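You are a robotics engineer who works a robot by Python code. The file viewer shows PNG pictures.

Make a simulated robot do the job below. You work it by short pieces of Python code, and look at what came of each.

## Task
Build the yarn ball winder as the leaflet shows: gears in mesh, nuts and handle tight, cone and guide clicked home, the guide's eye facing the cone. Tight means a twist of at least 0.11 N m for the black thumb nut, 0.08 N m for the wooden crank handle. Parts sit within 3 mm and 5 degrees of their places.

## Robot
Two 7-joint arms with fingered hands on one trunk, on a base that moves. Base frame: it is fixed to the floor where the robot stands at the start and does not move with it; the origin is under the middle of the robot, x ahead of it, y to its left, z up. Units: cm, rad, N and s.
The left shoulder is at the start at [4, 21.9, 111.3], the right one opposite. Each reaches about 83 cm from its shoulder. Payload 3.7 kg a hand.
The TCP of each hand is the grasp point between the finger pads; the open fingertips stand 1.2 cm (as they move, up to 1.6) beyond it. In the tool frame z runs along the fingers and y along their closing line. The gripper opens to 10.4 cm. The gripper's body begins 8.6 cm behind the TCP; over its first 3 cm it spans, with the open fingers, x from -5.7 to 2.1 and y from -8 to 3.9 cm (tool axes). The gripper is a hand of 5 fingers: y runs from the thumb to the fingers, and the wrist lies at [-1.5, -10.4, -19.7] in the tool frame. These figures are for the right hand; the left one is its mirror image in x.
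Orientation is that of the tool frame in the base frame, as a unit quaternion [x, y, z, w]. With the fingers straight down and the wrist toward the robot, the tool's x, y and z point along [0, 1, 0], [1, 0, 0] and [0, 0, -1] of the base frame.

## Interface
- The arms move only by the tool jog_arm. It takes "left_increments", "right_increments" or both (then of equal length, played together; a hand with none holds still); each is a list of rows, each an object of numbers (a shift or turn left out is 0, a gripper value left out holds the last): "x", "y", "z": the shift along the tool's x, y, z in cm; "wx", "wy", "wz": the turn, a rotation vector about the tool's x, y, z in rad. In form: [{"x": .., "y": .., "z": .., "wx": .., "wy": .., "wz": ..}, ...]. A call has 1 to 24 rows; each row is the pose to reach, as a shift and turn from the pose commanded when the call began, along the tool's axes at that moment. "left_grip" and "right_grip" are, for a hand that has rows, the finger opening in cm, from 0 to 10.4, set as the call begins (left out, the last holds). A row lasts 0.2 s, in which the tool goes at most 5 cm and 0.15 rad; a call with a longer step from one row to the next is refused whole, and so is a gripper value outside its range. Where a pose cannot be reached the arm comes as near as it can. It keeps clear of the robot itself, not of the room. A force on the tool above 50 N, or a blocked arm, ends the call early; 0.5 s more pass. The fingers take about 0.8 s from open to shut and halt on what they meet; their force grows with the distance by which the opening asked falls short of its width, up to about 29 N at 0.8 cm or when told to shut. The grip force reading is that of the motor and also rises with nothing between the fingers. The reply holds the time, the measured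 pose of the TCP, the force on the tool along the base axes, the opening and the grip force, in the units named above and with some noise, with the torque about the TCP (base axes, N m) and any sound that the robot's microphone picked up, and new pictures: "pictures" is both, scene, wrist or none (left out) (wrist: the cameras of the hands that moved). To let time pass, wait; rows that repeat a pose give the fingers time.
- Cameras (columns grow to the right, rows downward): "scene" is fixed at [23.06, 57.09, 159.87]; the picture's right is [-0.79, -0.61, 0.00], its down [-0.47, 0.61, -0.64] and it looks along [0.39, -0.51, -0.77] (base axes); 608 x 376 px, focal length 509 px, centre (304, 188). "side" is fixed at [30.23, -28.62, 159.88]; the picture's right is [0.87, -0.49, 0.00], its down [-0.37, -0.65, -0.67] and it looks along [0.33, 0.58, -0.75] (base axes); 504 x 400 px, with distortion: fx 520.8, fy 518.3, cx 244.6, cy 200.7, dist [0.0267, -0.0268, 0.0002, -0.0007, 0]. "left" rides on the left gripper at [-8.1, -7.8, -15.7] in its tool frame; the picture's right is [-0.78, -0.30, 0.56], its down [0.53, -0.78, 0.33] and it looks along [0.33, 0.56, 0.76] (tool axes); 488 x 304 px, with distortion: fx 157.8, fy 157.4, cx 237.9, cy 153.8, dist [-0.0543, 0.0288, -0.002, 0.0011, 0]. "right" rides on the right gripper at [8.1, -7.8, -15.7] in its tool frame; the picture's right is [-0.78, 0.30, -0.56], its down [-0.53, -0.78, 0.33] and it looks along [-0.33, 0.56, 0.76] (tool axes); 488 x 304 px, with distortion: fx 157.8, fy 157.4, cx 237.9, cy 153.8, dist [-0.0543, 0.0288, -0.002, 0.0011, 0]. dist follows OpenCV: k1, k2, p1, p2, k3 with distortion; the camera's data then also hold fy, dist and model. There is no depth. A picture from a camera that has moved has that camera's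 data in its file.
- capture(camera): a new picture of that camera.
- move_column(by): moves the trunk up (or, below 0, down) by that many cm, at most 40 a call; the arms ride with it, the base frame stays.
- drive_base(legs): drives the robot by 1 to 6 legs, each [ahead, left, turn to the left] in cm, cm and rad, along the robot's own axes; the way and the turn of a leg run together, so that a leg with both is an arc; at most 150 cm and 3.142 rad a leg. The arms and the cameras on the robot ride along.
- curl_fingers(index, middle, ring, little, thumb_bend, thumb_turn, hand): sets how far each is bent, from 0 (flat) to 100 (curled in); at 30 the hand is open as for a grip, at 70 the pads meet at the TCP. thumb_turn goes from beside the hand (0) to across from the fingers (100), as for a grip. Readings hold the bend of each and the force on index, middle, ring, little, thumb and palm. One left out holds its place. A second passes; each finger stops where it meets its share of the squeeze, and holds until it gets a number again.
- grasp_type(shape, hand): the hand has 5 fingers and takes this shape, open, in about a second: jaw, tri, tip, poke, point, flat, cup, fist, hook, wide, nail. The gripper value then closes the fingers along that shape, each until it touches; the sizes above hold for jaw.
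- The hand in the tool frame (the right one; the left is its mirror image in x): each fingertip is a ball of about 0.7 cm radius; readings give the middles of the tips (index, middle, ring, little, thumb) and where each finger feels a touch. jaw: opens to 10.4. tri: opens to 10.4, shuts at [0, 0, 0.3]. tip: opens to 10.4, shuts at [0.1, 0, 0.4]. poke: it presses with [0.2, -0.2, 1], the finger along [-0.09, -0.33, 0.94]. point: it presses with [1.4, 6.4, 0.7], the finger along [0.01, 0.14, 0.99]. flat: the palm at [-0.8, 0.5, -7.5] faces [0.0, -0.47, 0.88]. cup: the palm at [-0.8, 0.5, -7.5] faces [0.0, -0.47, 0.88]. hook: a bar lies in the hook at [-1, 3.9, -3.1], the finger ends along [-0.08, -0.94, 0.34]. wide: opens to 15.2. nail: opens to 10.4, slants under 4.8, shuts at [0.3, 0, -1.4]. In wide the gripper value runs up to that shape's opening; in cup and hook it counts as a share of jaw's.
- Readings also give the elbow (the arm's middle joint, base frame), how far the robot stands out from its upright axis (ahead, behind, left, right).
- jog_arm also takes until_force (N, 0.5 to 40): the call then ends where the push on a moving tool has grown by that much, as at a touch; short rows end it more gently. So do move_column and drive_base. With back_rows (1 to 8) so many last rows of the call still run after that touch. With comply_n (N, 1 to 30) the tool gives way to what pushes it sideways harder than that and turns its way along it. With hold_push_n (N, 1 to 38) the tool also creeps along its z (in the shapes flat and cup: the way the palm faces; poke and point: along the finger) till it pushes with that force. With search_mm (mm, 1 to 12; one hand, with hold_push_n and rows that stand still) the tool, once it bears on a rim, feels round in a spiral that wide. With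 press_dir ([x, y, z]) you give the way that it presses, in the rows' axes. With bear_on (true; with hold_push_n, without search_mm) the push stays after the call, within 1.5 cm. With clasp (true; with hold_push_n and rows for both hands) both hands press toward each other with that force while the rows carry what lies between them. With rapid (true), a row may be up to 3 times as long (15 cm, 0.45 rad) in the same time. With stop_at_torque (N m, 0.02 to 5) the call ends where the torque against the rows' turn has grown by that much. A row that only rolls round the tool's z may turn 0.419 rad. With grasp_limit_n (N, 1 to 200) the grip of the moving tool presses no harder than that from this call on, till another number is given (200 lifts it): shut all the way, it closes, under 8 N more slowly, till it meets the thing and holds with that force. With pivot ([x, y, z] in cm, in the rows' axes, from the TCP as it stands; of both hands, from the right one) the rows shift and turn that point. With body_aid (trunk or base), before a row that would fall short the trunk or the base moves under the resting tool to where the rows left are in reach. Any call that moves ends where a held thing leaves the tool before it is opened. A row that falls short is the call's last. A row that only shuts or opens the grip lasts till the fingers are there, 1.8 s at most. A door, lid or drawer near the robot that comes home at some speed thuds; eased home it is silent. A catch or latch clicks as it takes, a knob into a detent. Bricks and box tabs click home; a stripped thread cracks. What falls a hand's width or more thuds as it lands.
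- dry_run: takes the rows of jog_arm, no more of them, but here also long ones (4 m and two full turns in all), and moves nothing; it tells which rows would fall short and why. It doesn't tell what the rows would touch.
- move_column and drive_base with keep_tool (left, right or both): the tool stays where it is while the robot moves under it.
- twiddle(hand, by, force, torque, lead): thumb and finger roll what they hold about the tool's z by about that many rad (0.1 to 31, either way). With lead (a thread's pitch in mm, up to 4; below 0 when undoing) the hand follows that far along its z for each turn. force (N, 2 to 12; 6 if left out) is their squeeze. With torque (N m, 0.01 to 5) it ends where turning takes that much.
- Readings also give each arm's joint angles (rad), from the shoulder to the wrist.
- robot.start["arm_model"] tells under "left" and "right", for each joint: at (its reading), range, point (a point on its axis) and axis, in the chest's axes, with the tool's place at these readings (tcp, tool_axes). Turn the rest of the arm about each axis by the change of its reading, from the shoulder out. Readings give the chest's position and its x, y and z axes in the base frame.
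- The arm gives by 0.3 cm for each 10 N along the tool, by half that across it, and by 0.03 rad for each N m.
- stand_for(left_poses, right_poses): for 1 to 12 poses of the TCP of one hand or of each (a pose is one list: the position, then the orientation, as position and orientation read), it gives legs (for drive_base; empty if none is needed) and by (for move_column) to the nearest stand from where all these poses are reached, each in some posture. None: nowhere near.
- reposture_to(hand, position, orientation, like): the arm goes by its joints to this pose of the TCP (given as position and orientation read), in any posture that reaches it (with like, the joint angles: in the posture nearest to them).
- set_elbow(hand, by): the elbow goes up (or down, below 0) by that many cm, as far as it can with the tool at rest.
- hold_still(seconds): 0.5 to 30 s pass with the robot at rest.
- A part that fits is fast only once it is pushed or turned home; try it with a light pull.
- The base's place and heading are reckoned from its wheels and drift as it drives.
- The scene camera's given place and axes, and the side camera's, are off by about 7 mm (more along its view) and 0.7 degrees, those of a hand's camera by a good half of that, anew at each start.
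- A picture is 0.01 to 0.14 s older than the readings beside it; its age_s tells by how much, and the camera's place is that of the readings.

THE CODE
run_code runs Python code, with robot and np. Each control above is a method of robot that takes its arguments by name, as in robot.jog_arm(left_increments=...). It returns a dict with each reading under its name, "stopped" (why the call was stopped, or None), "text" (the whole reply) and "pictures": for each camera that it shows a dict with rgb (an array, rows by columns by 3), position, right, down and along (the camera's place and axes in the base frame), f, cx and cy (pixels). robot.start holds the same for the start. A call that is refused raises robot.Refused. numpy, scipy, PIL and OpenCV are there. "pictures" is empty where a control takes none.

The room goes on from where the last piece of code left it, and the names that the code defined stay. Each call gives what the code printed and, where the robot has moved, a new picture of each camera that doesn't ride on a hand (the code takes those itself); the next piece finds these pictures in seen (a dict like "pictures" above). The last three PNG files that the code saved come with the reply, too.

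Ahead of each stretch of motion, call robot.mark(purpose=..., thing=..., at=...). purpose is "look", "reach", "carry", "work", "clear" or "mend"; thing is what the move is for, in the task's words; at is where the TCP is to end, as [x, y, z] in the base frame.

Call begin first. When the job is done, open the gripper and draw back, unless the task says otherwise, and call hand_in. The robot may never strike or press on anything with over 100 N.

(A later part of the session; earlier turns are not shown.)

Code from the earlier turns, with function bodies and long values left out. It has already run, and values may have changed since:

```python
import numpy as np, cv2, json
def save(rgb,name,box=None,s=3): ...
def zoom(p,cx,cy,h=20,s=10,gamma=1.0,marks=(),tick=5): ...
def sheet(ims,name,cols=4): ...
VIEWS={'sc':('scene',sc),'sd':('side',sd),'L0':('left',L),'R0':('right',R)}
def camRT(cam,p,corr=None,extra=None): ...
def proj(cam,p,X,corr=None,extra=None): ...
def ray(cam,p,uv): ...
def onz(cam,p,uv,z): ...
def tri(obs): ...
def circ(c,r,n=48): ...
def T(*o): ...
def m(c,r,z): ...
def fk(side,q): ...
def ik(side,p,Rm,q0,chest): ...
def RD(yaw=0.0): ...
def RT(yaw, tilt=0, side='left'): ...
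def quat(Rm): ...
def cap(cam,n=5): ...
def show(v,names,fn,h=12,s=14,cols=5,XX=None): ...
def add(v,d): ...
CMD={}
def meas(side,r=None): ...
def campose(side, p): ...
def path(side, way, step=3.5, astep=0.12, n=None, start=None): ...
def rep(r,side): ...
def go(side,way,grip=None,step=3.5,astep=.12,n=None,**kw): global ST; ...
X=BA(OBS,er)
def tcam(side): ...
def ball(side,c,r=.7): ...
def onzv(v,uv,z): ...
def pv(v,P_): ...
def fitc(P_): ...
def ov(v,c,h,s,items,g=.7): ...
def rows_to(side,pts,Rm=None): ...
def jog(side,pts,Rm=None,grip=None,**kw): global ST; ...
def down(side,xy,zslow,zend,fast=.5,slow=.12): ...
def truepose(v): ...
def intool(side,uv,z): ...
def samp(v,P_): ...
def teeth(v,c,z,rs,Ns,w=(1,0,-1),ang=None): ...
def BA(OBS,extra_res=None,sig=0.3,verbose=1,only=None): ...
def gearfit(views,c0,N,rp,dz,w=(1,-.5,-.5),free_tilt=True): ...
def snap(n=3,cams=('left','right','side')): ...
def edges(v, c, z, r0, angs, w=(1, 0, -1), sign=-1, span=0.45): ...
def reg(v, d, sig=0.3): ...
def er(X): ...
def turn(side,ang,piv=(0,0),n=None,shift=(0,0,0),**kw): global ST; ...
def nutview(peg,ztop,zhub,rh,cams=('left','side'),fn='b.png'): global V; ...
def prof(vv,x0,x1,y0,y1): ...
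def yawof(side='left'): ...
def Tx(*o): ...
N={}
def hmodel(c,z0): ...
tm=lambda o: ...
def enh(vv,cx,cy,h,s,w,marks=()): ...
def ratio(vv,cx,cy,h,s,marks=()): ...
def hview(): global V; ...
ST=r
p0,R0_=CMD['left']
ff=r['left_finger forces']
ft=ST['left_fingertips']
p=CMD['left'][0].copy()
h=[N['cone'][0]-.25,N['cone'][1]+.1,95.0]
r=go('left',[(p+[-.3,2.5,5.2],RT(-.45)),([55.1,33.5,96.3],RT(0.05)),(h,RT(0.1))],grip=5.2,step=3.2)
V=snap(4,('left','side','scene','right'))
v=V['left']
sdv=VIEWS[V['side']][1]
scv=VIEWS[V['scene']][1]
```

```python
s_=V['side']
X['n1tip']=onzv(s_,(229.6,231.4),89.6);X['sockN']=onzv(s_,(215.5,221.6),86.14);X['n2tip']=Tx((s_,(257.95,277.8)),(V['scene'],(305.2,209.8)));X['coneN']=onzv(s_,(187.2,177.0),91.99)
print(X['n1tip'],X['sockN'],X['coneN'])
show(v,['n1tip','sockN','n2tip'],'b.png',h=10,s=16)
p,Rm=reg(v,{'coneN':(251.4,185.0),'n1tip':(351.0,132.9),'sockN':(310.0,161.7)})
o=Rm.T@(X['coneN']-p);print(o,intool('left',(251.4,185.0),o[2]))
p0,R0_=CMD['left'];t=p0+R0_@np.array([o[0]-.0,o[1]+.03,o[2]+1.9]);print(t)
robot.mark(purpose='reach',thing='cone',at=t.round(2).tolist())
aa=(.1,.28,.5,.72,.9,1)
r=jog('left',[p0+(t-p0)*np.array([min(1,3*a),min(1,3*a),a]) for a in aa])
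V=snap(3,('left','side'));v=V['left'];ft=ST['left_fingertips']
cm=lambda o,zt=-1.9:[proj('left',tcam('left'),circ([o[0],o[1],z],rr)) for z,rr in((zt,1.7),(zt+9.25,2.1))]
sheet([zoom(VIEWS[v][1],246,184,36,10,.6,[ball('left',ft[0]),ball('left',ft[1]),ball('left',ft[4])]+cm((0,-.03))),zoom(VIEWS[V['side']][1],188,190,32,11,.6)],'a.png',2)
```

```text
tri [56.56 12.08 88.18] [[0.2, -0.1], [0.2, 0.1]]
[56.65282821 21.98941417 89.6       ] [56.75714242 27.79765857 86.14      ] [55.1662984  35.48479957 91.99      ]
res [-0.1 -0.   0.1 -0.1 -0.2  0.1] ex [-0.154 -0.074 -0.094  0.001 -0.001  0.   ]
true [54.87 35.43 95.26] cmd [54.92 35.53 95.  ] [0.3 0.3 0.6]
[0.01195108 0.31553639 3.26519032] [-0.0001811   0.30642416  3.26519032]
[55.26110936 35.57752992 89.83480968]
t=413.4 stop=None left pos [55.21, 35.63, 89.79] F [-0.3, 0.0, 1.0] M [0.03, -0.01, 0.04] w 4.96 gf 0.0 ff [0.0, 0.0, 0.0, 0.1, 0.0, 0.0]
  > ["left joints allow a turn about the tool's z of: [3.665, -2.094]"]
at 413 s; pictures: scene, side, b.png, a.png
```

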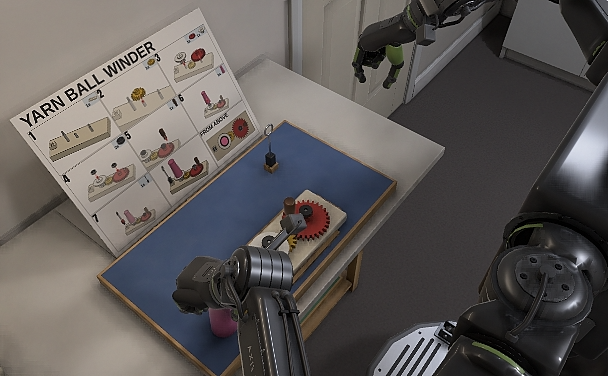

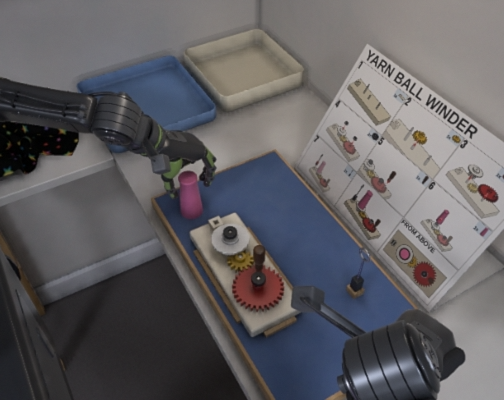

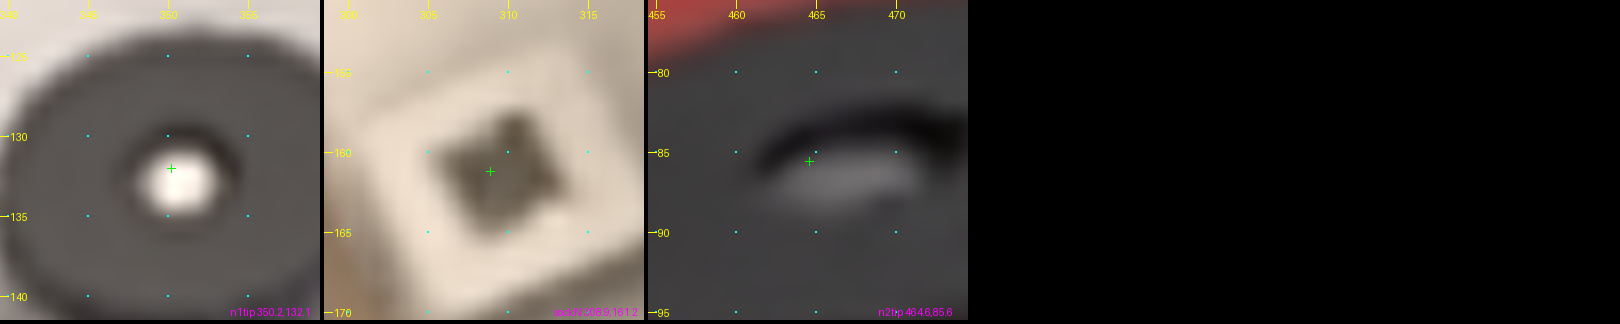

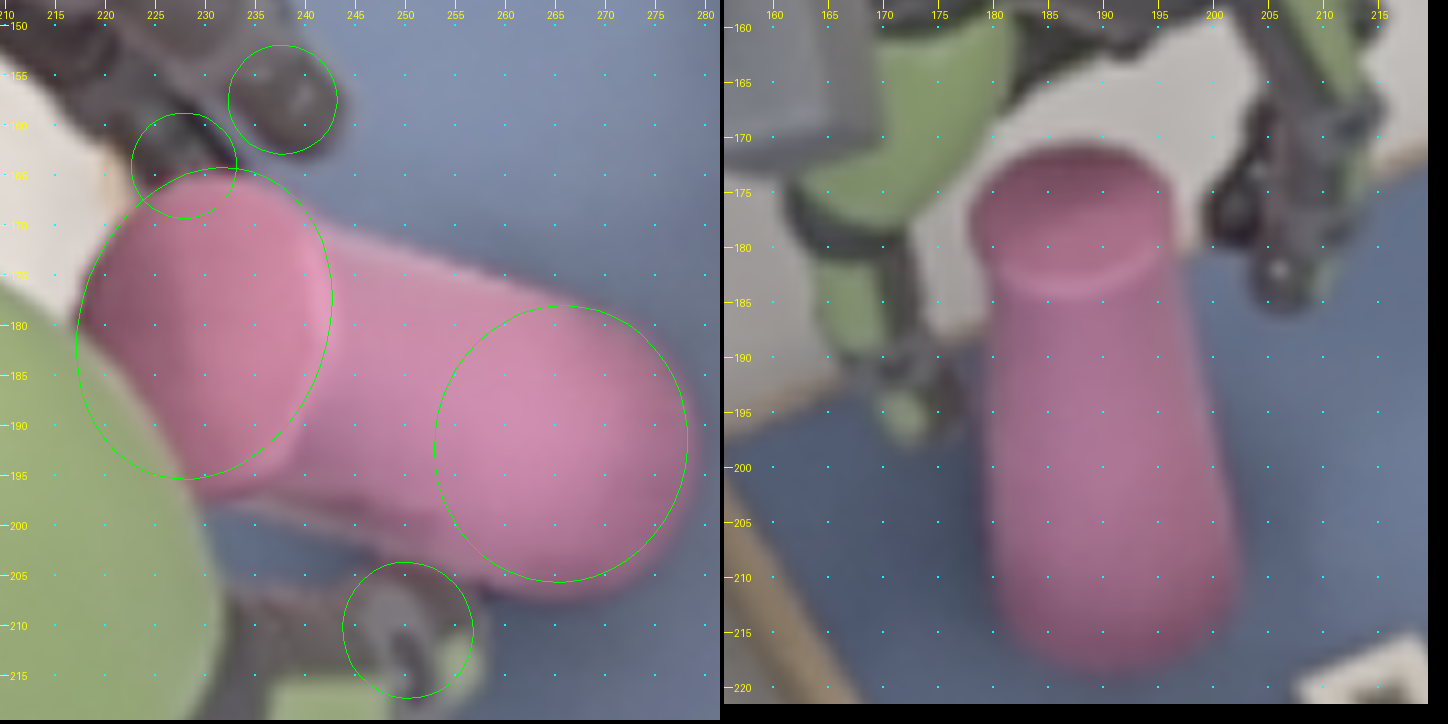

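```python
p0,R0_=CMD['left'];p=p0+R0_@np.array([0,-.14,0])
r=jog('left',[p]*7,grip=0,grasp_limit_n=18)
print(r['left_fingertips'])
ff=r['left_finger forces']
if min(ff[0],ff[1],ff[4])>2:
    h=[X['n1tip'][0]-.05,X['n1tip'][1]+.05,97.7]
    robot.mark(purpose='carry',thing='cone',at=h)
    r=go('left',[(p+[0,-.3,7.8],None),([56.2,27,98.8],None),(h,None)],step=2.4)
    print(r['left_fingertips'],r['chest position'])
    V=snap(4,('left','side','scene'));v=V['left'];print(V)
    c=X['n1tip'];it=[m(c,2.1,90.6),m(c,1.7,99.85),m(c,3.35,87.76)]
    sheet([zoom(VIEWS[v][1],256,188,44,9,.6,cm((0,-.03),-2.0)),ov(V['side'],c+[0,0,4],40,10,it,.6)],'a.png',2)
    show(v,['n2tip','matFRn','sockN'],'b.png',h=10,s=16)
    save(VIEWS[v][1]['rgb'],'c.png',None,3)
```

```text
t=415.3 stop=None left pos [55.15, 35.66, 89.79] F [0.2, 0.2, 0.9] M [0.01, 0.01, 0.03] w 2.5 gf 17.7 ff [8.9, 7.5, 0.0, 0.1, 15.8, 0.1]
  > ["left joints allow a turn about the tool's z of: [3.665, -2.094]", 'left_touch: [[-0.62, 1.52, 0.53], [0.75, 1.58, 0.35], -, -, [0.02, -1.86, 0.27]]']
[[-0.82, 1.93, 0.41], [0.82, 1.99, 0.45], [2.56, -0.67, -6.14], [3.55, -0.67, -6.68], [0.11, -2.21, 0.27]]
t=418.7 stop=None left pos [56.61, 22.06, 97.9] F [0.5, 0.4, -0.3] M [-0.01, -0.01, 0.0] w 2.4 gf 17.9 ff [9.7, 8.2, 0.0, 0.0, 18.0, 0.0]
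  > ["left joints allow a turn about the tool's z of: [4.014, -2.094]", 'left_touch: [[-0.77, 1.5, 0.4], [0.8, 1.5, 0.43], -, -, [-0.03, -1.82, 0.32]]']
[[-0.85, 1.8, 0.35], [0.81, 1.87, 0.35], [2.48, -0.53, -6.6], [3.75, -0.53, -7.06], [-0.02, -2.33, 0.24]] [14.84, -0.09, 112.2]
{'left': 'le128', 'side': 'si129', 'scene': 'sc130'}
at 419 s; pictures: scene, side, a.png, b.png, c.png
```

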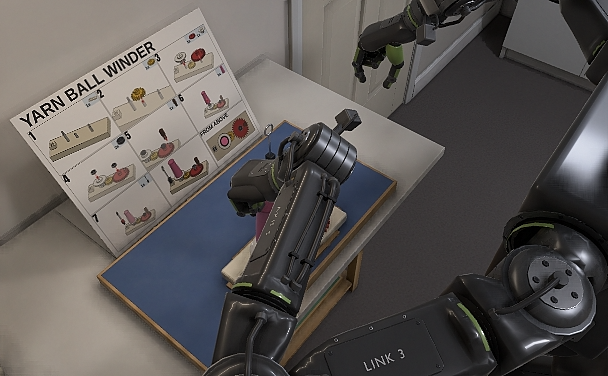

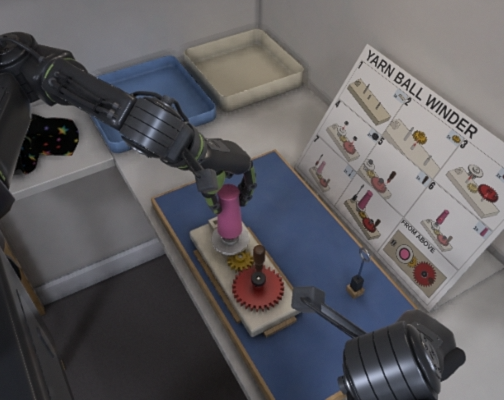

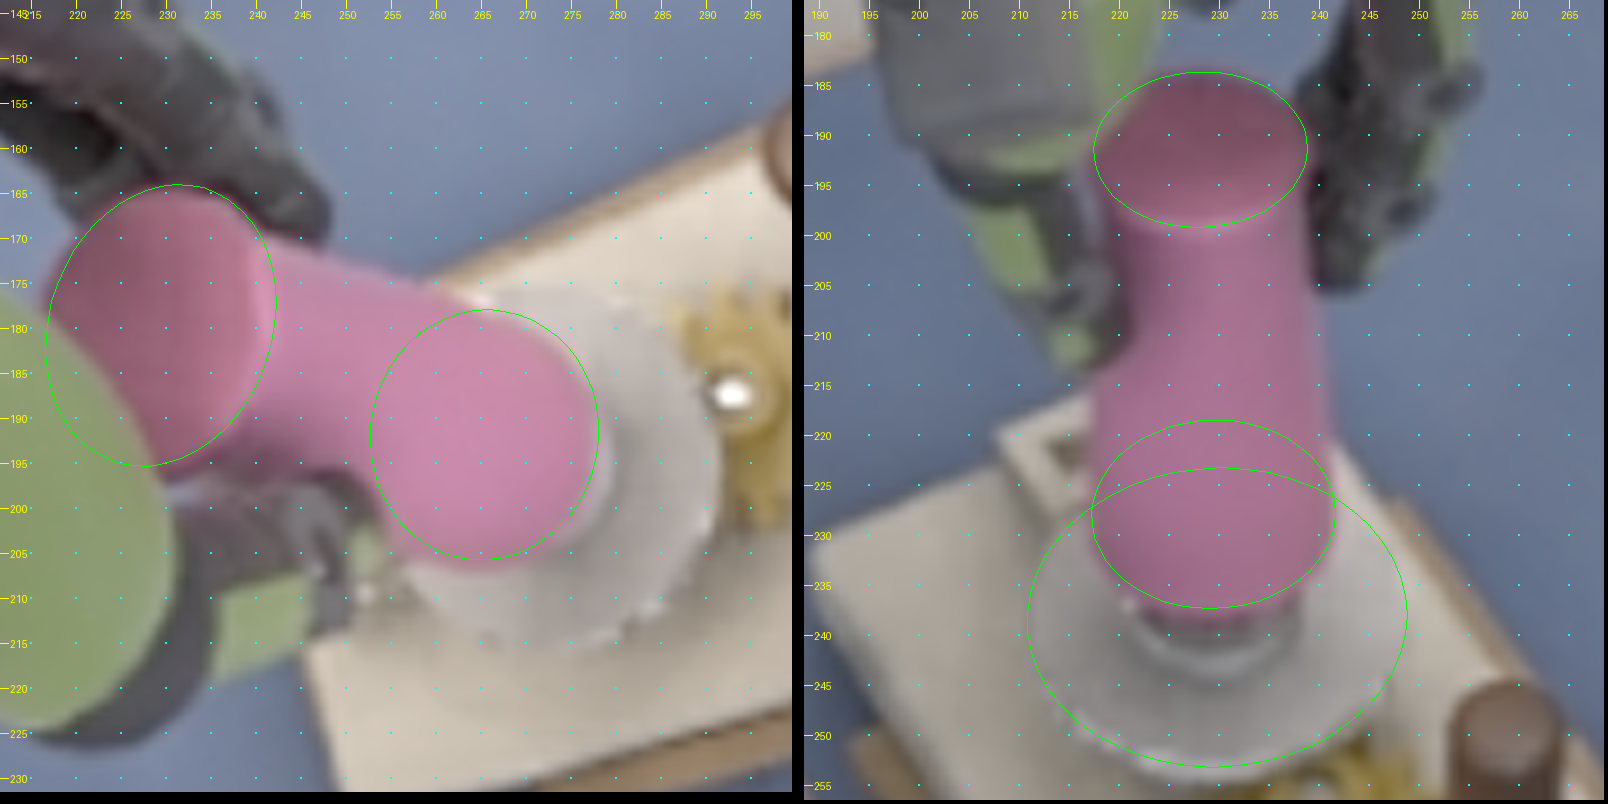

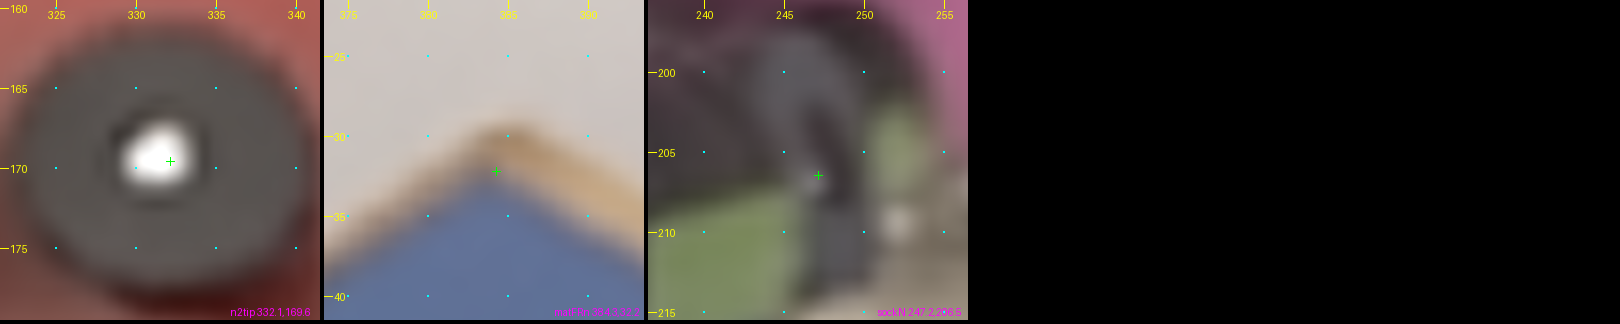

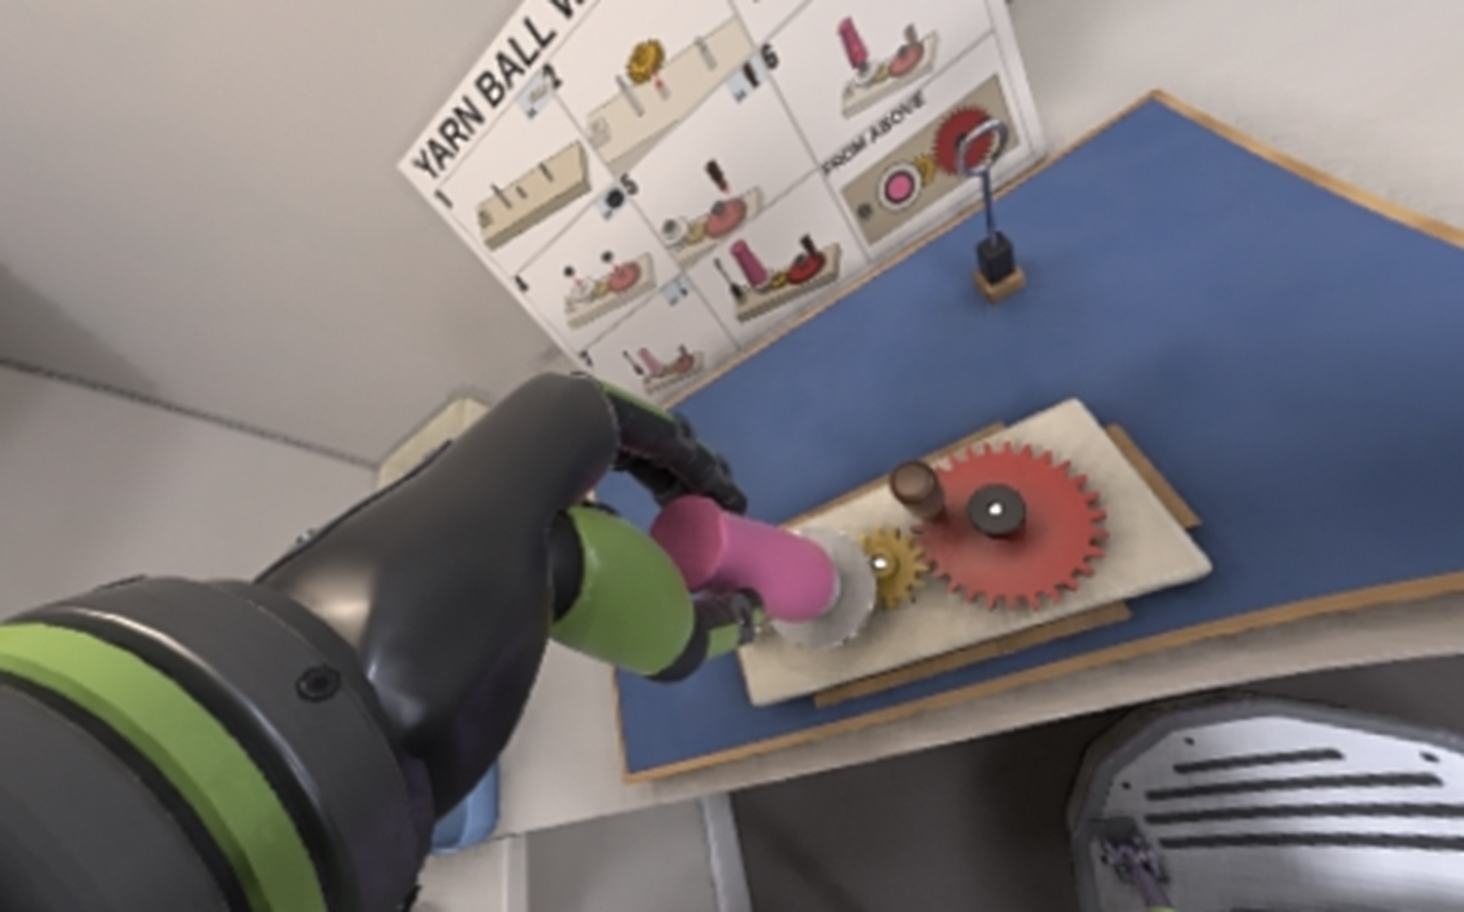

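```python
a=3.66/9.96;X['y3']=np.r_[(X['n1tip']*(1-a)+X['n2tip']*a)[:2],86.75]
p,Rm=reg(v,{'n2tip':(331.3,169.3),'matFRn':(383.7,32.0),'y3':(292.8,187.3)})
cb=p+Rm@intool('left',(265.2,192.7),7.3);ct=p+Rm@intool('left',(229.0,180.3),-1.95);print(cb,ct,X['n1tip'])
print(onzv(V['side'],(229.5,228.6),cb[2]),onzv(V['side'],(228.0,191.4),ct[2]))
```

```text
res [ 0.  -0.1 -0.   0.   0.   0.1] ex [ 0.08   0.033 -0.031 -0.001  0.001 -0.   ]
true [56.76 21.83 97.73] cmd [56.6  22.04 97.7 ] [ 0.1 -0.1  0.5]
[56.53047432 21.81865184 90.4342032 ] [56.62819692 21.85537147 99.68399072] [56.65282821 21.98941417 89.6       ]
[56.6319623  21.94863368 90.4342032 ] [56.69576429 22.13412679 99.68399072]
at 419 s; pictures: none, as the robot has not moved
```

```python
v0=snap(3,('left','side','scene'))
c=np.array([56.65,21.99,91.5])
ims=[ov(v0['side'],c,70,5,[]),ov(v0['scene'],c,70,5,[]),ov(v0['left'],c,70,5,[])]
sheet(ims,'a.png',2)
save(VIEWS[v0['side']][1]['rgb'],'b.png',None,2) if False else None
```

```text
at 419 s; pictures: a.png
```

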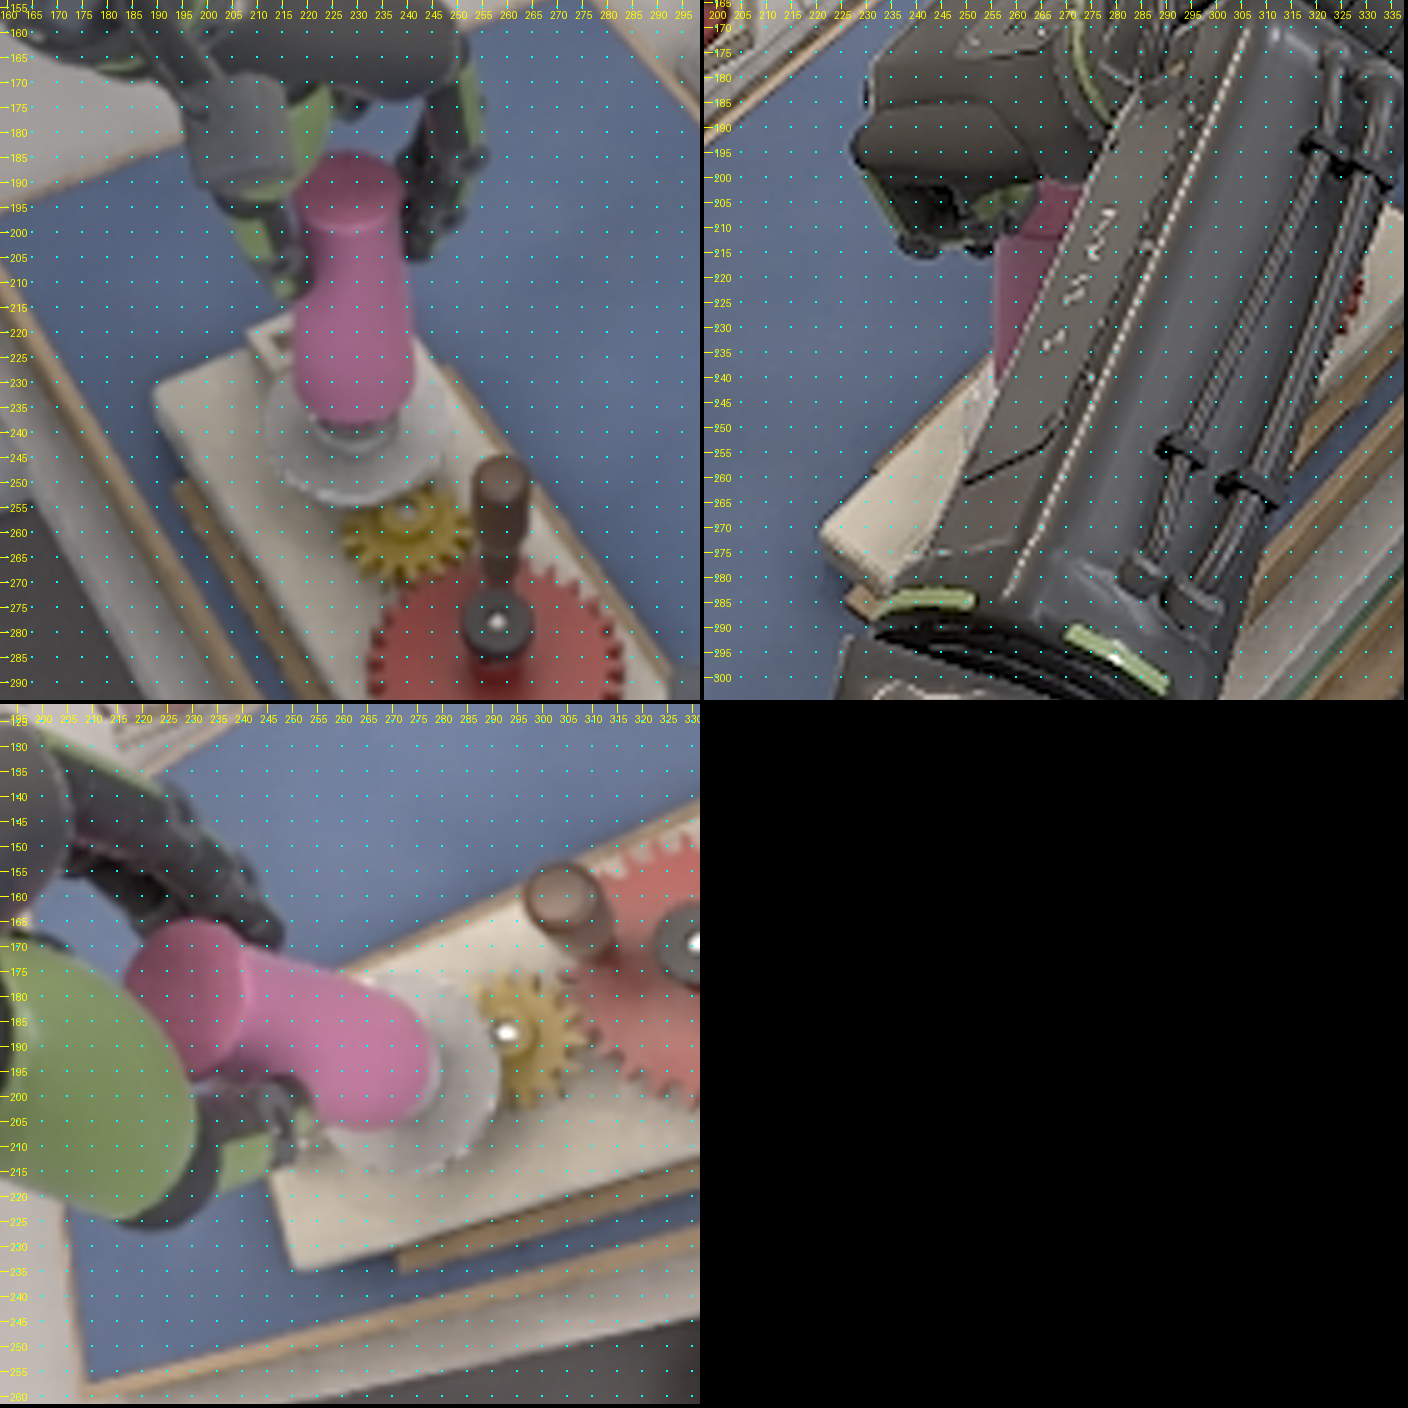

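```python
robot.mark(purpose='carry',thing='cone',at=[56.67,22.14,95.05])
pts=down('left',(56.67,22.14),96.2,94.9,fast=.3,slow=.1)
print(len(pts))
r=jog('left',pts,until_force=3)
print(r['text'][-600:])
v1=snap(3,('left','side'))
c=np.array([56.65,21.99,90.5])
ims=[ov(v1['side'],c,50,7,[]),ov(v1['left'],c,50,7,[])]
sheet(ims,'a.png',2)
```

```text
18
t=423.1 stop=stopped in row 18 (left hand): the force on the tool changed by as much as was asked; the commanded pose now lies on the row's line, as far along as the tool got left pos [56.64, 22.07, 95.18] F [0.1, -0.4, -0.1] M [0.0, 0.03, 0.03] w 2.32 gf 18.3 ff [9.3, 8.6, 0.0, 0.0, 17.9, 0.0]
  > ["left joints allow a turn about the tool's z of: [4.014, -1.745]", 'heard: snap', "stopped in row 18 (left hand): the force on the tool changed by as much as was asked; the commanded pose now lies on the row's line, as far along as the tool got", 'left_touch: [[-0.69, 1.55, 0.52], [0.8, 1.46, 0.33], -, -, [-0.03, -1.81, 0.33]]']
.29]]
right_joint angles: [1.686, 0.888, -1.428, 2.143, -1.916, 1.354, -2.154]
right_elbow: [39.9, -45.61, 114.57]
left joints allow a turn about the tool's z of: [4.014, -1.745]
trunk travel left (down, up): [-35.7, 11.5]
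robot x, y, heading: [15.05, -0.03, -0.005]
stands out: [50.0, 37.0, 55.9, 51.8]
chest position: [14.9, -0.06, 111.86]
chest axes: [[1.0, -0.0047, -0.0015], [0.0047, 1.0, -0.0003], [0.0015, 0.0003, 1.0]]
heard: snap
stopped in row 18 (left hand): the force on the tool changed by as much as was asked; the commanded pose now lies on the row's line, as far along as the tool got
at 423 s; pictures: scene, side, a.png
```

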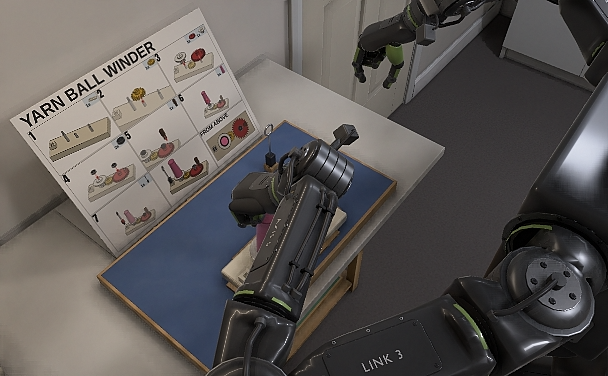

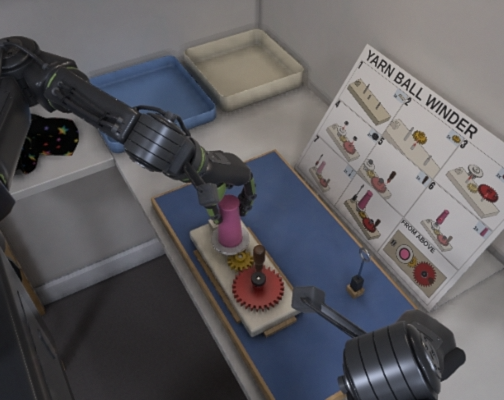

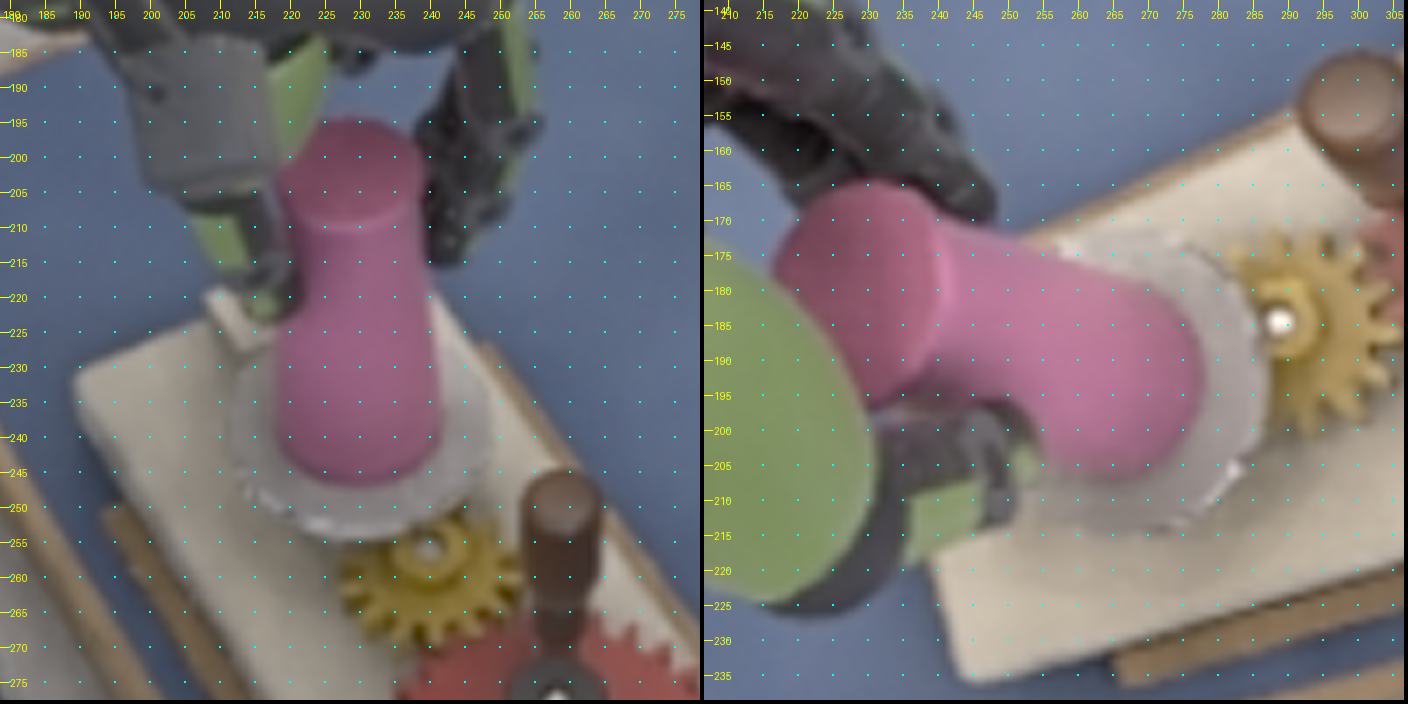

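```python
robot.mark(purpose='work',thing='cone',at=[56.64,22.07,95.0])
p=CMD['left'][0].copy();Rc=CMD['left'][1]
r=jog('left',[p+[0,0,-.06*i] for i in range(1,11)],until_force=10)
p=CMD['left'][0].copy()
print(r['left_fingertips'],r['left_touch'])
```

```text
t=425.9 stop=stopped in row 10 (left hand): the force on the tool changed by as much as was asked; the commanded pose now lies on the row's line, as far along as the tool got left pos [56.76, 22.24, 94.97] F [-2.3, -0.4, 1.8] M [-0.01, 0.05, 0.05] w 2.4 gf 18.2 ff [8.8, 8.0, 0.0, 0.1, 18.8, 0.0]
  > ["left joints allow a turn about the tool's z of: [4.014, -1.745]", "stopped in row 10 (left hand): the force on the tool changed by as much as was asked; the commanded pose now lies on the row's line, as far along as the tool got", 'left_touch: [[-0.71, 1.52, 0.55], [0.67, 1.5, 0.4], -, -, [0.04, -1.77, 0.32]]']
[[-1.02, 1.89, 0.41], [0.92, 2.09, 0.37], [2.48, -0.53, -6.6], [3.75, -0.53, -7.06], [-0.02, -2.33, 0.24]] [[-0.71, 1.52, 0.55], [0.67, 1.5, 0.4], None, None, [0.04, -1.77, 0.32]]
at 426 s; pictures: scene, side
```

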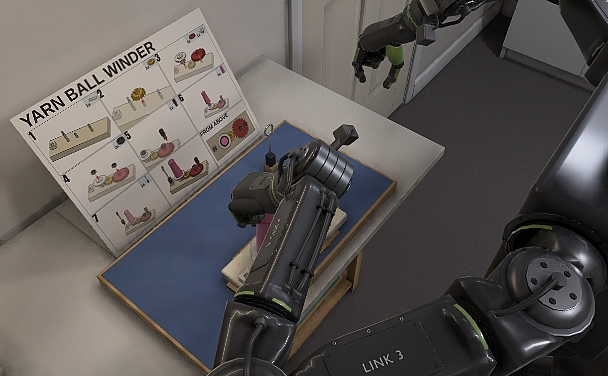

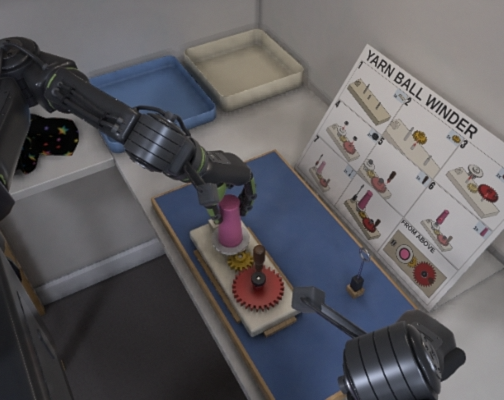

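```python
robot.mark(purpose='work',thing='cone',at=[56.7,22.15,95.3])
p=CMD['left'][0].copy()
r=jog('left',[[56.70,22.18,p[2]+.05*i] for i in range(1,7)]+[[56.70,22.18,p[2]+.3]]*3,until_force=4.5)
print(r['left_fingertips'],r['left_touch'])
v2=snap(3,('left','side'))
c=np.array([56.65,21.99,90.5])
ims=[ov(v2['side'],c,50,7,[]),ov(v2['left'],c,50,7,[])]
sheet(ims,'a.png',2)
```

```text
t=427.8 stop=None left pos [56.44, 22.13, 95.12] F [0.2, -0.1, -1.5] M [0.0, -0.06, 0.02] w 2.4 gf 17.8 ff [9.7, 8.2, 0.0, 0.1, 16.9, 0.0]
  > ["left joints allow a turn about the tool's z of: [4.014, -1.745]", 'left_touch: [[-0.83, 1.48, 0.47], [0.74, 1.65, 0.36], -, -, [-0.05, -1.84, 0.35]]']
[[-1.02, 1.89, 0.41], [0.92, 2.09, 0.37], [2.48, -0.53, -6.6], [3.75, -0.53, -7.06], [-0.02, -2.33, 0.24]] [[-0.83, 1.48, 0.47], [0.74, 1.65, 0.36], None, None, [-0.05, -1.84, 0.35]]
at 428 s; pictures: scene, side, a.png
```

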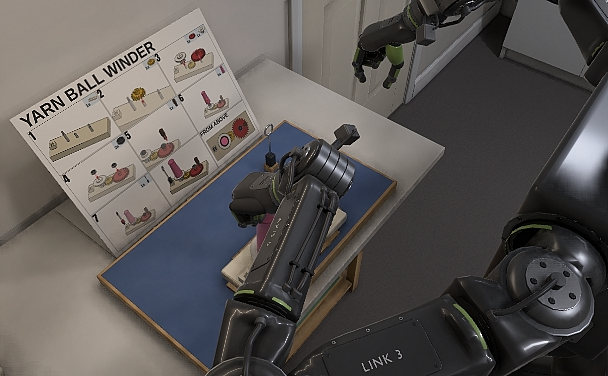

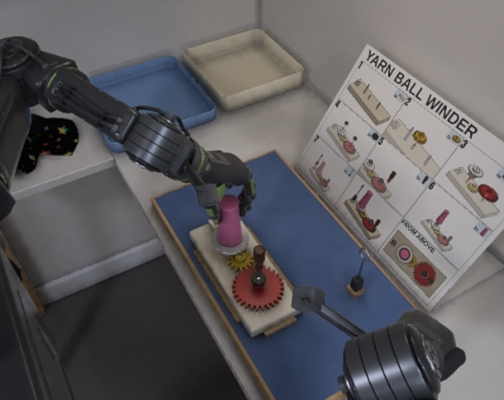

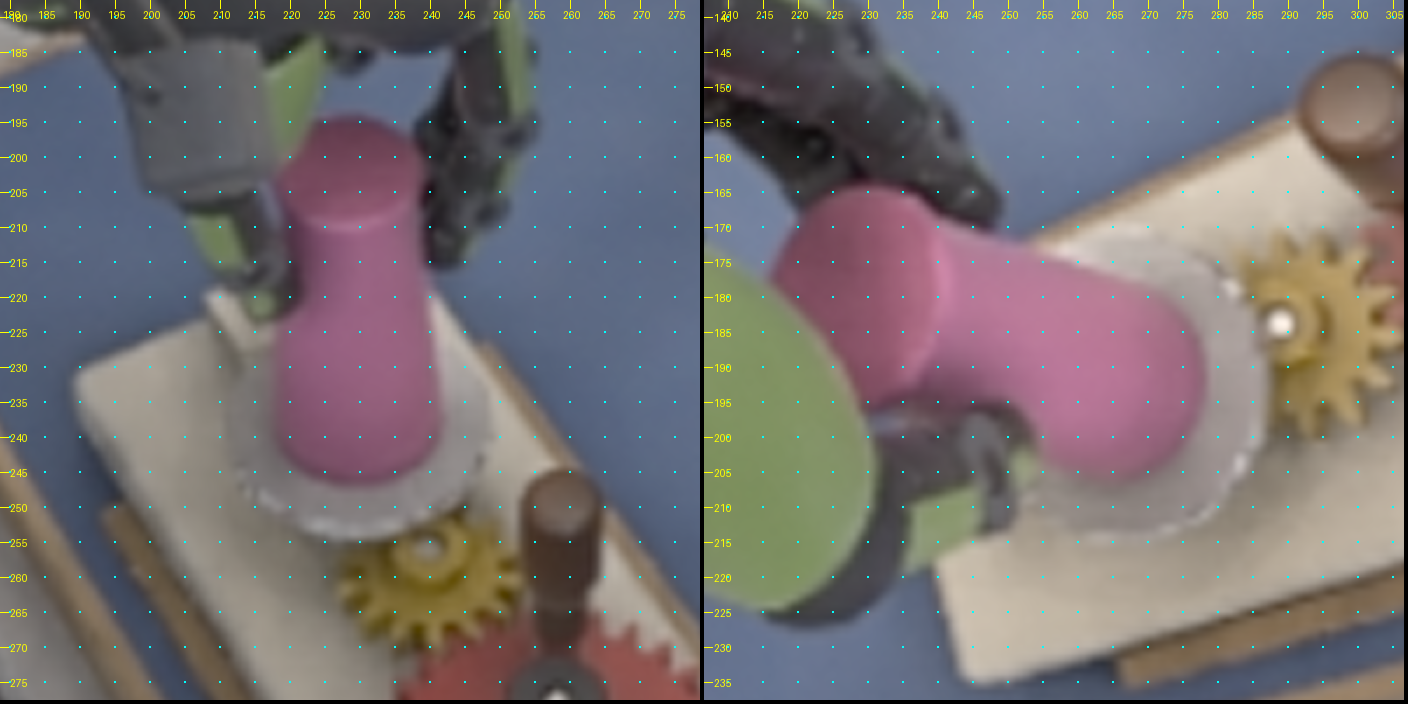

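```python
v3=snap(5,('left','right','side','scene'))
g=np.array([71.43,4.52,89.0])
def sq(c,h,z): return np.array([[c[0]+a*h,c[1]+b*h,z] for a,b in[(-1,-1),(1,-1),(1,1),(-1,1),(-1,-1)]])
def ringx(c,r): 
    t=np.linspace(0,2*np.pi,25);return np.c_[np.full(25,c[0]),c[1]+r*np.cos(t),c[2]+r*np.sin(t)]
ims=[ov(v3[k],g,35,10,[]) for k in('side','scene','right','left')]
sheet(ims,'a.png',2)
for yaw,tilt in[(np.pi/2,.5),(np.pi/2,.65),(-np.pi/2,.45)]:
    rows,_=path('left',[([56.7,22.15,102],None),([66,10,100],RT(yaw*.7,tilt*.7)),([71.43,4.52,92],RT(yaw,tilt)),([71.43,4.52,86.4],None)])
    d=robot.dry_run(left_increments=rows);print(yaw,tilt,d['text'])
```

```text
1.5707963267948966 0.5 every row is in reach
left fingertips at the last pose, as now bent (base frame): [[72.3, 6.3, 86.3], [70.6, 6.5, 85.4], [65.9, 4.0, 90.8], [64.6, 4.0, 90.6], [71.4, 2.2, 85.9]]
1.5707963267948966 0.65 left hand would fall short: row 19 (row 19: joint 6, 7 at its end (1 is at the shoulder); short by 0.7 cm and 0.017 rad; another posture of the arm reaches the last pose; with body_aid the robot looks for a place from which the rows are in reach)
left fingertips at the last pose, as now bent (base frame): [[72.3, 6.3, 86.4], [70.7, 6.5, 85.3], [65.2, 4.0, 89.9], [64.0, 4.0, 89.6], [71.4, 2.2, 85.9]]
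-1.5707963267948966 0.45 left hand would fall short: row 20, 21, 22, 23 (row 20: joint 4 at its end (1 is at the shoulder); short by 0.9 cm and 0.035 rad; no clear posture reaches the last pose from here; it does with the base 10.0 cm ahead and 0.0 to the left; it does with the tool turned by [0.0, -0.524, 0.0] rad about the base axes; with body_aid the robot looks for a place from which the rows are in reach)
left fingertips at the last pose, as now bent (base frame): [[70.1, 2.7, 86.2], [71.9, 2.5, 85.4], [76.4, 5.0, 91.0], [77.7, 5.0, 90.9], [71.1, 6.8, 85.9]]
at 428 s; pictures: scene, side, a.png
```

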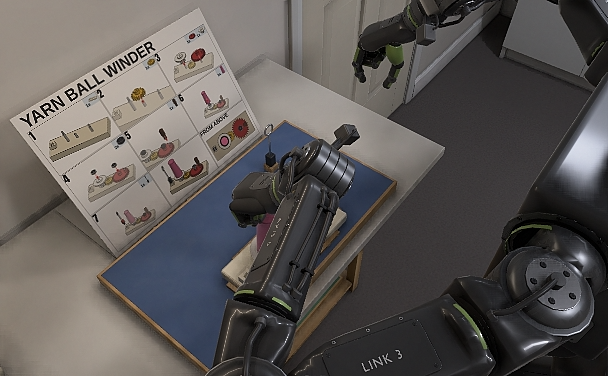

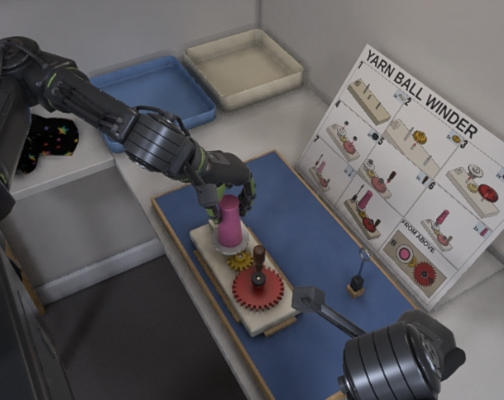

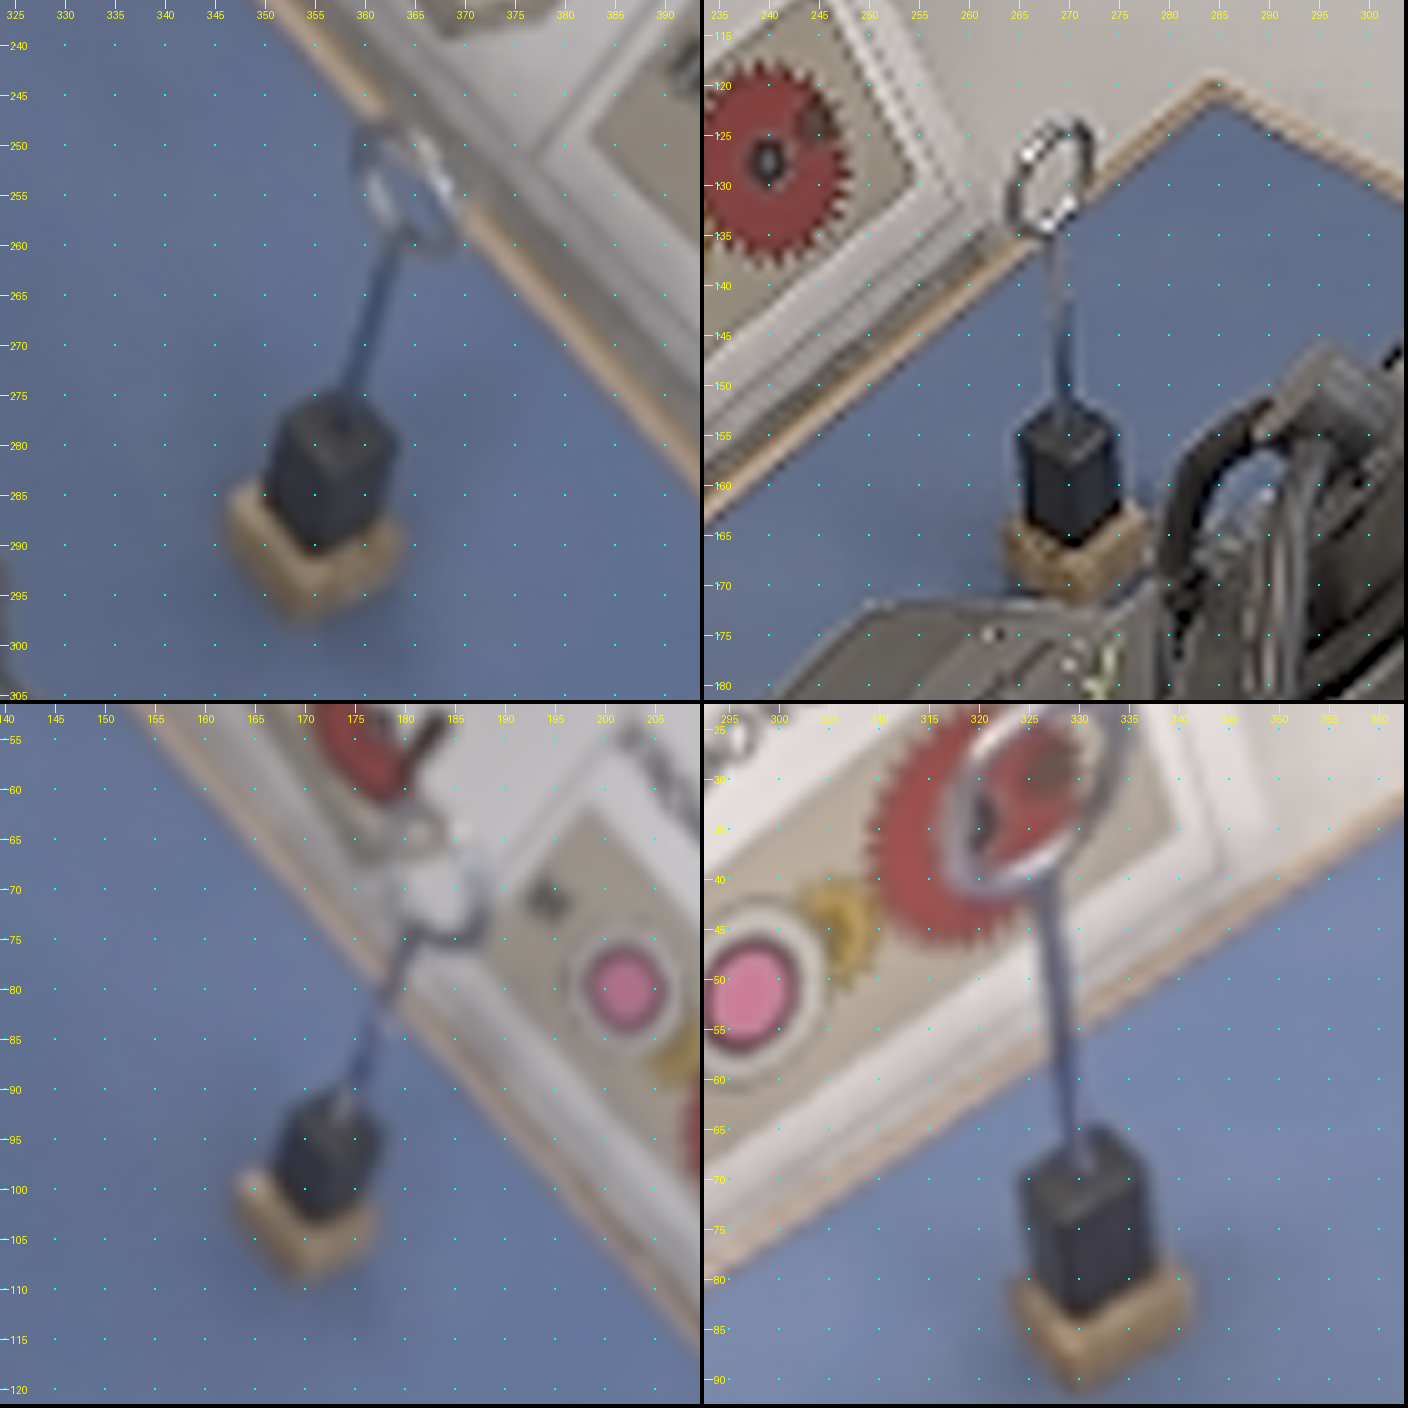

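```python
print(Tx((v3['side'],(357.2,278.2)),(v3['scene'],(269.8,155.0))))
print(Tx((v3['side'],(357.2,278.2)),(v3['scene'],(269.8,155.0)),(v3['left'],(330.6,68.6)),(v3['right'],(173.3,93.3))))
print(onzv(v3['side'],(357.2,278.2),86.8),onzv(v3['scene'],(269.8,155.0),86.8))
gc=Tx((v3['side'],(357.2,278.2)),(v3['scene'],(269.8,155.0)))
gc=np.array(gc[0] if isinstance(gc,tuple) else gc)
def box(c,h,z0,z1): 
    a=sq(c,h,z0);b=sq(c,h,z1)
    return [a,b]+[np.array([a[i],b[i]]) for i in range(4)]
items=box(gc,.68,84.3,gc[2])+[ringx([gc[0],gc[1],93.65],1.1)]
ims=[ov(v3[k],g,35,10,items) for k in('side','scene','right','left')]
sheet(ims,'a.png',2)
```

```text
tri [71.44  4.56 86.74] [[-0.1, 0.1], [-0.1, -0.1]]
[71.43861789  4.56191486 86.73862295]
  tri [71.43  4.51 86.79] [[0.1, 0.1], [0.1, -0.4], [-0.9, -0.1], [-0.7, 0.5]]
[71.43159419  4.51219893 86.78733818]
[71.42224937  4.53916812 86.8       ] [71.37329403  4.6110051  86.8       ]
  tri [71.44  4.56 86.74] [[-0.1, 0.1], [-0.1, -0.1]]
at 428 s; pictures: a.png
```

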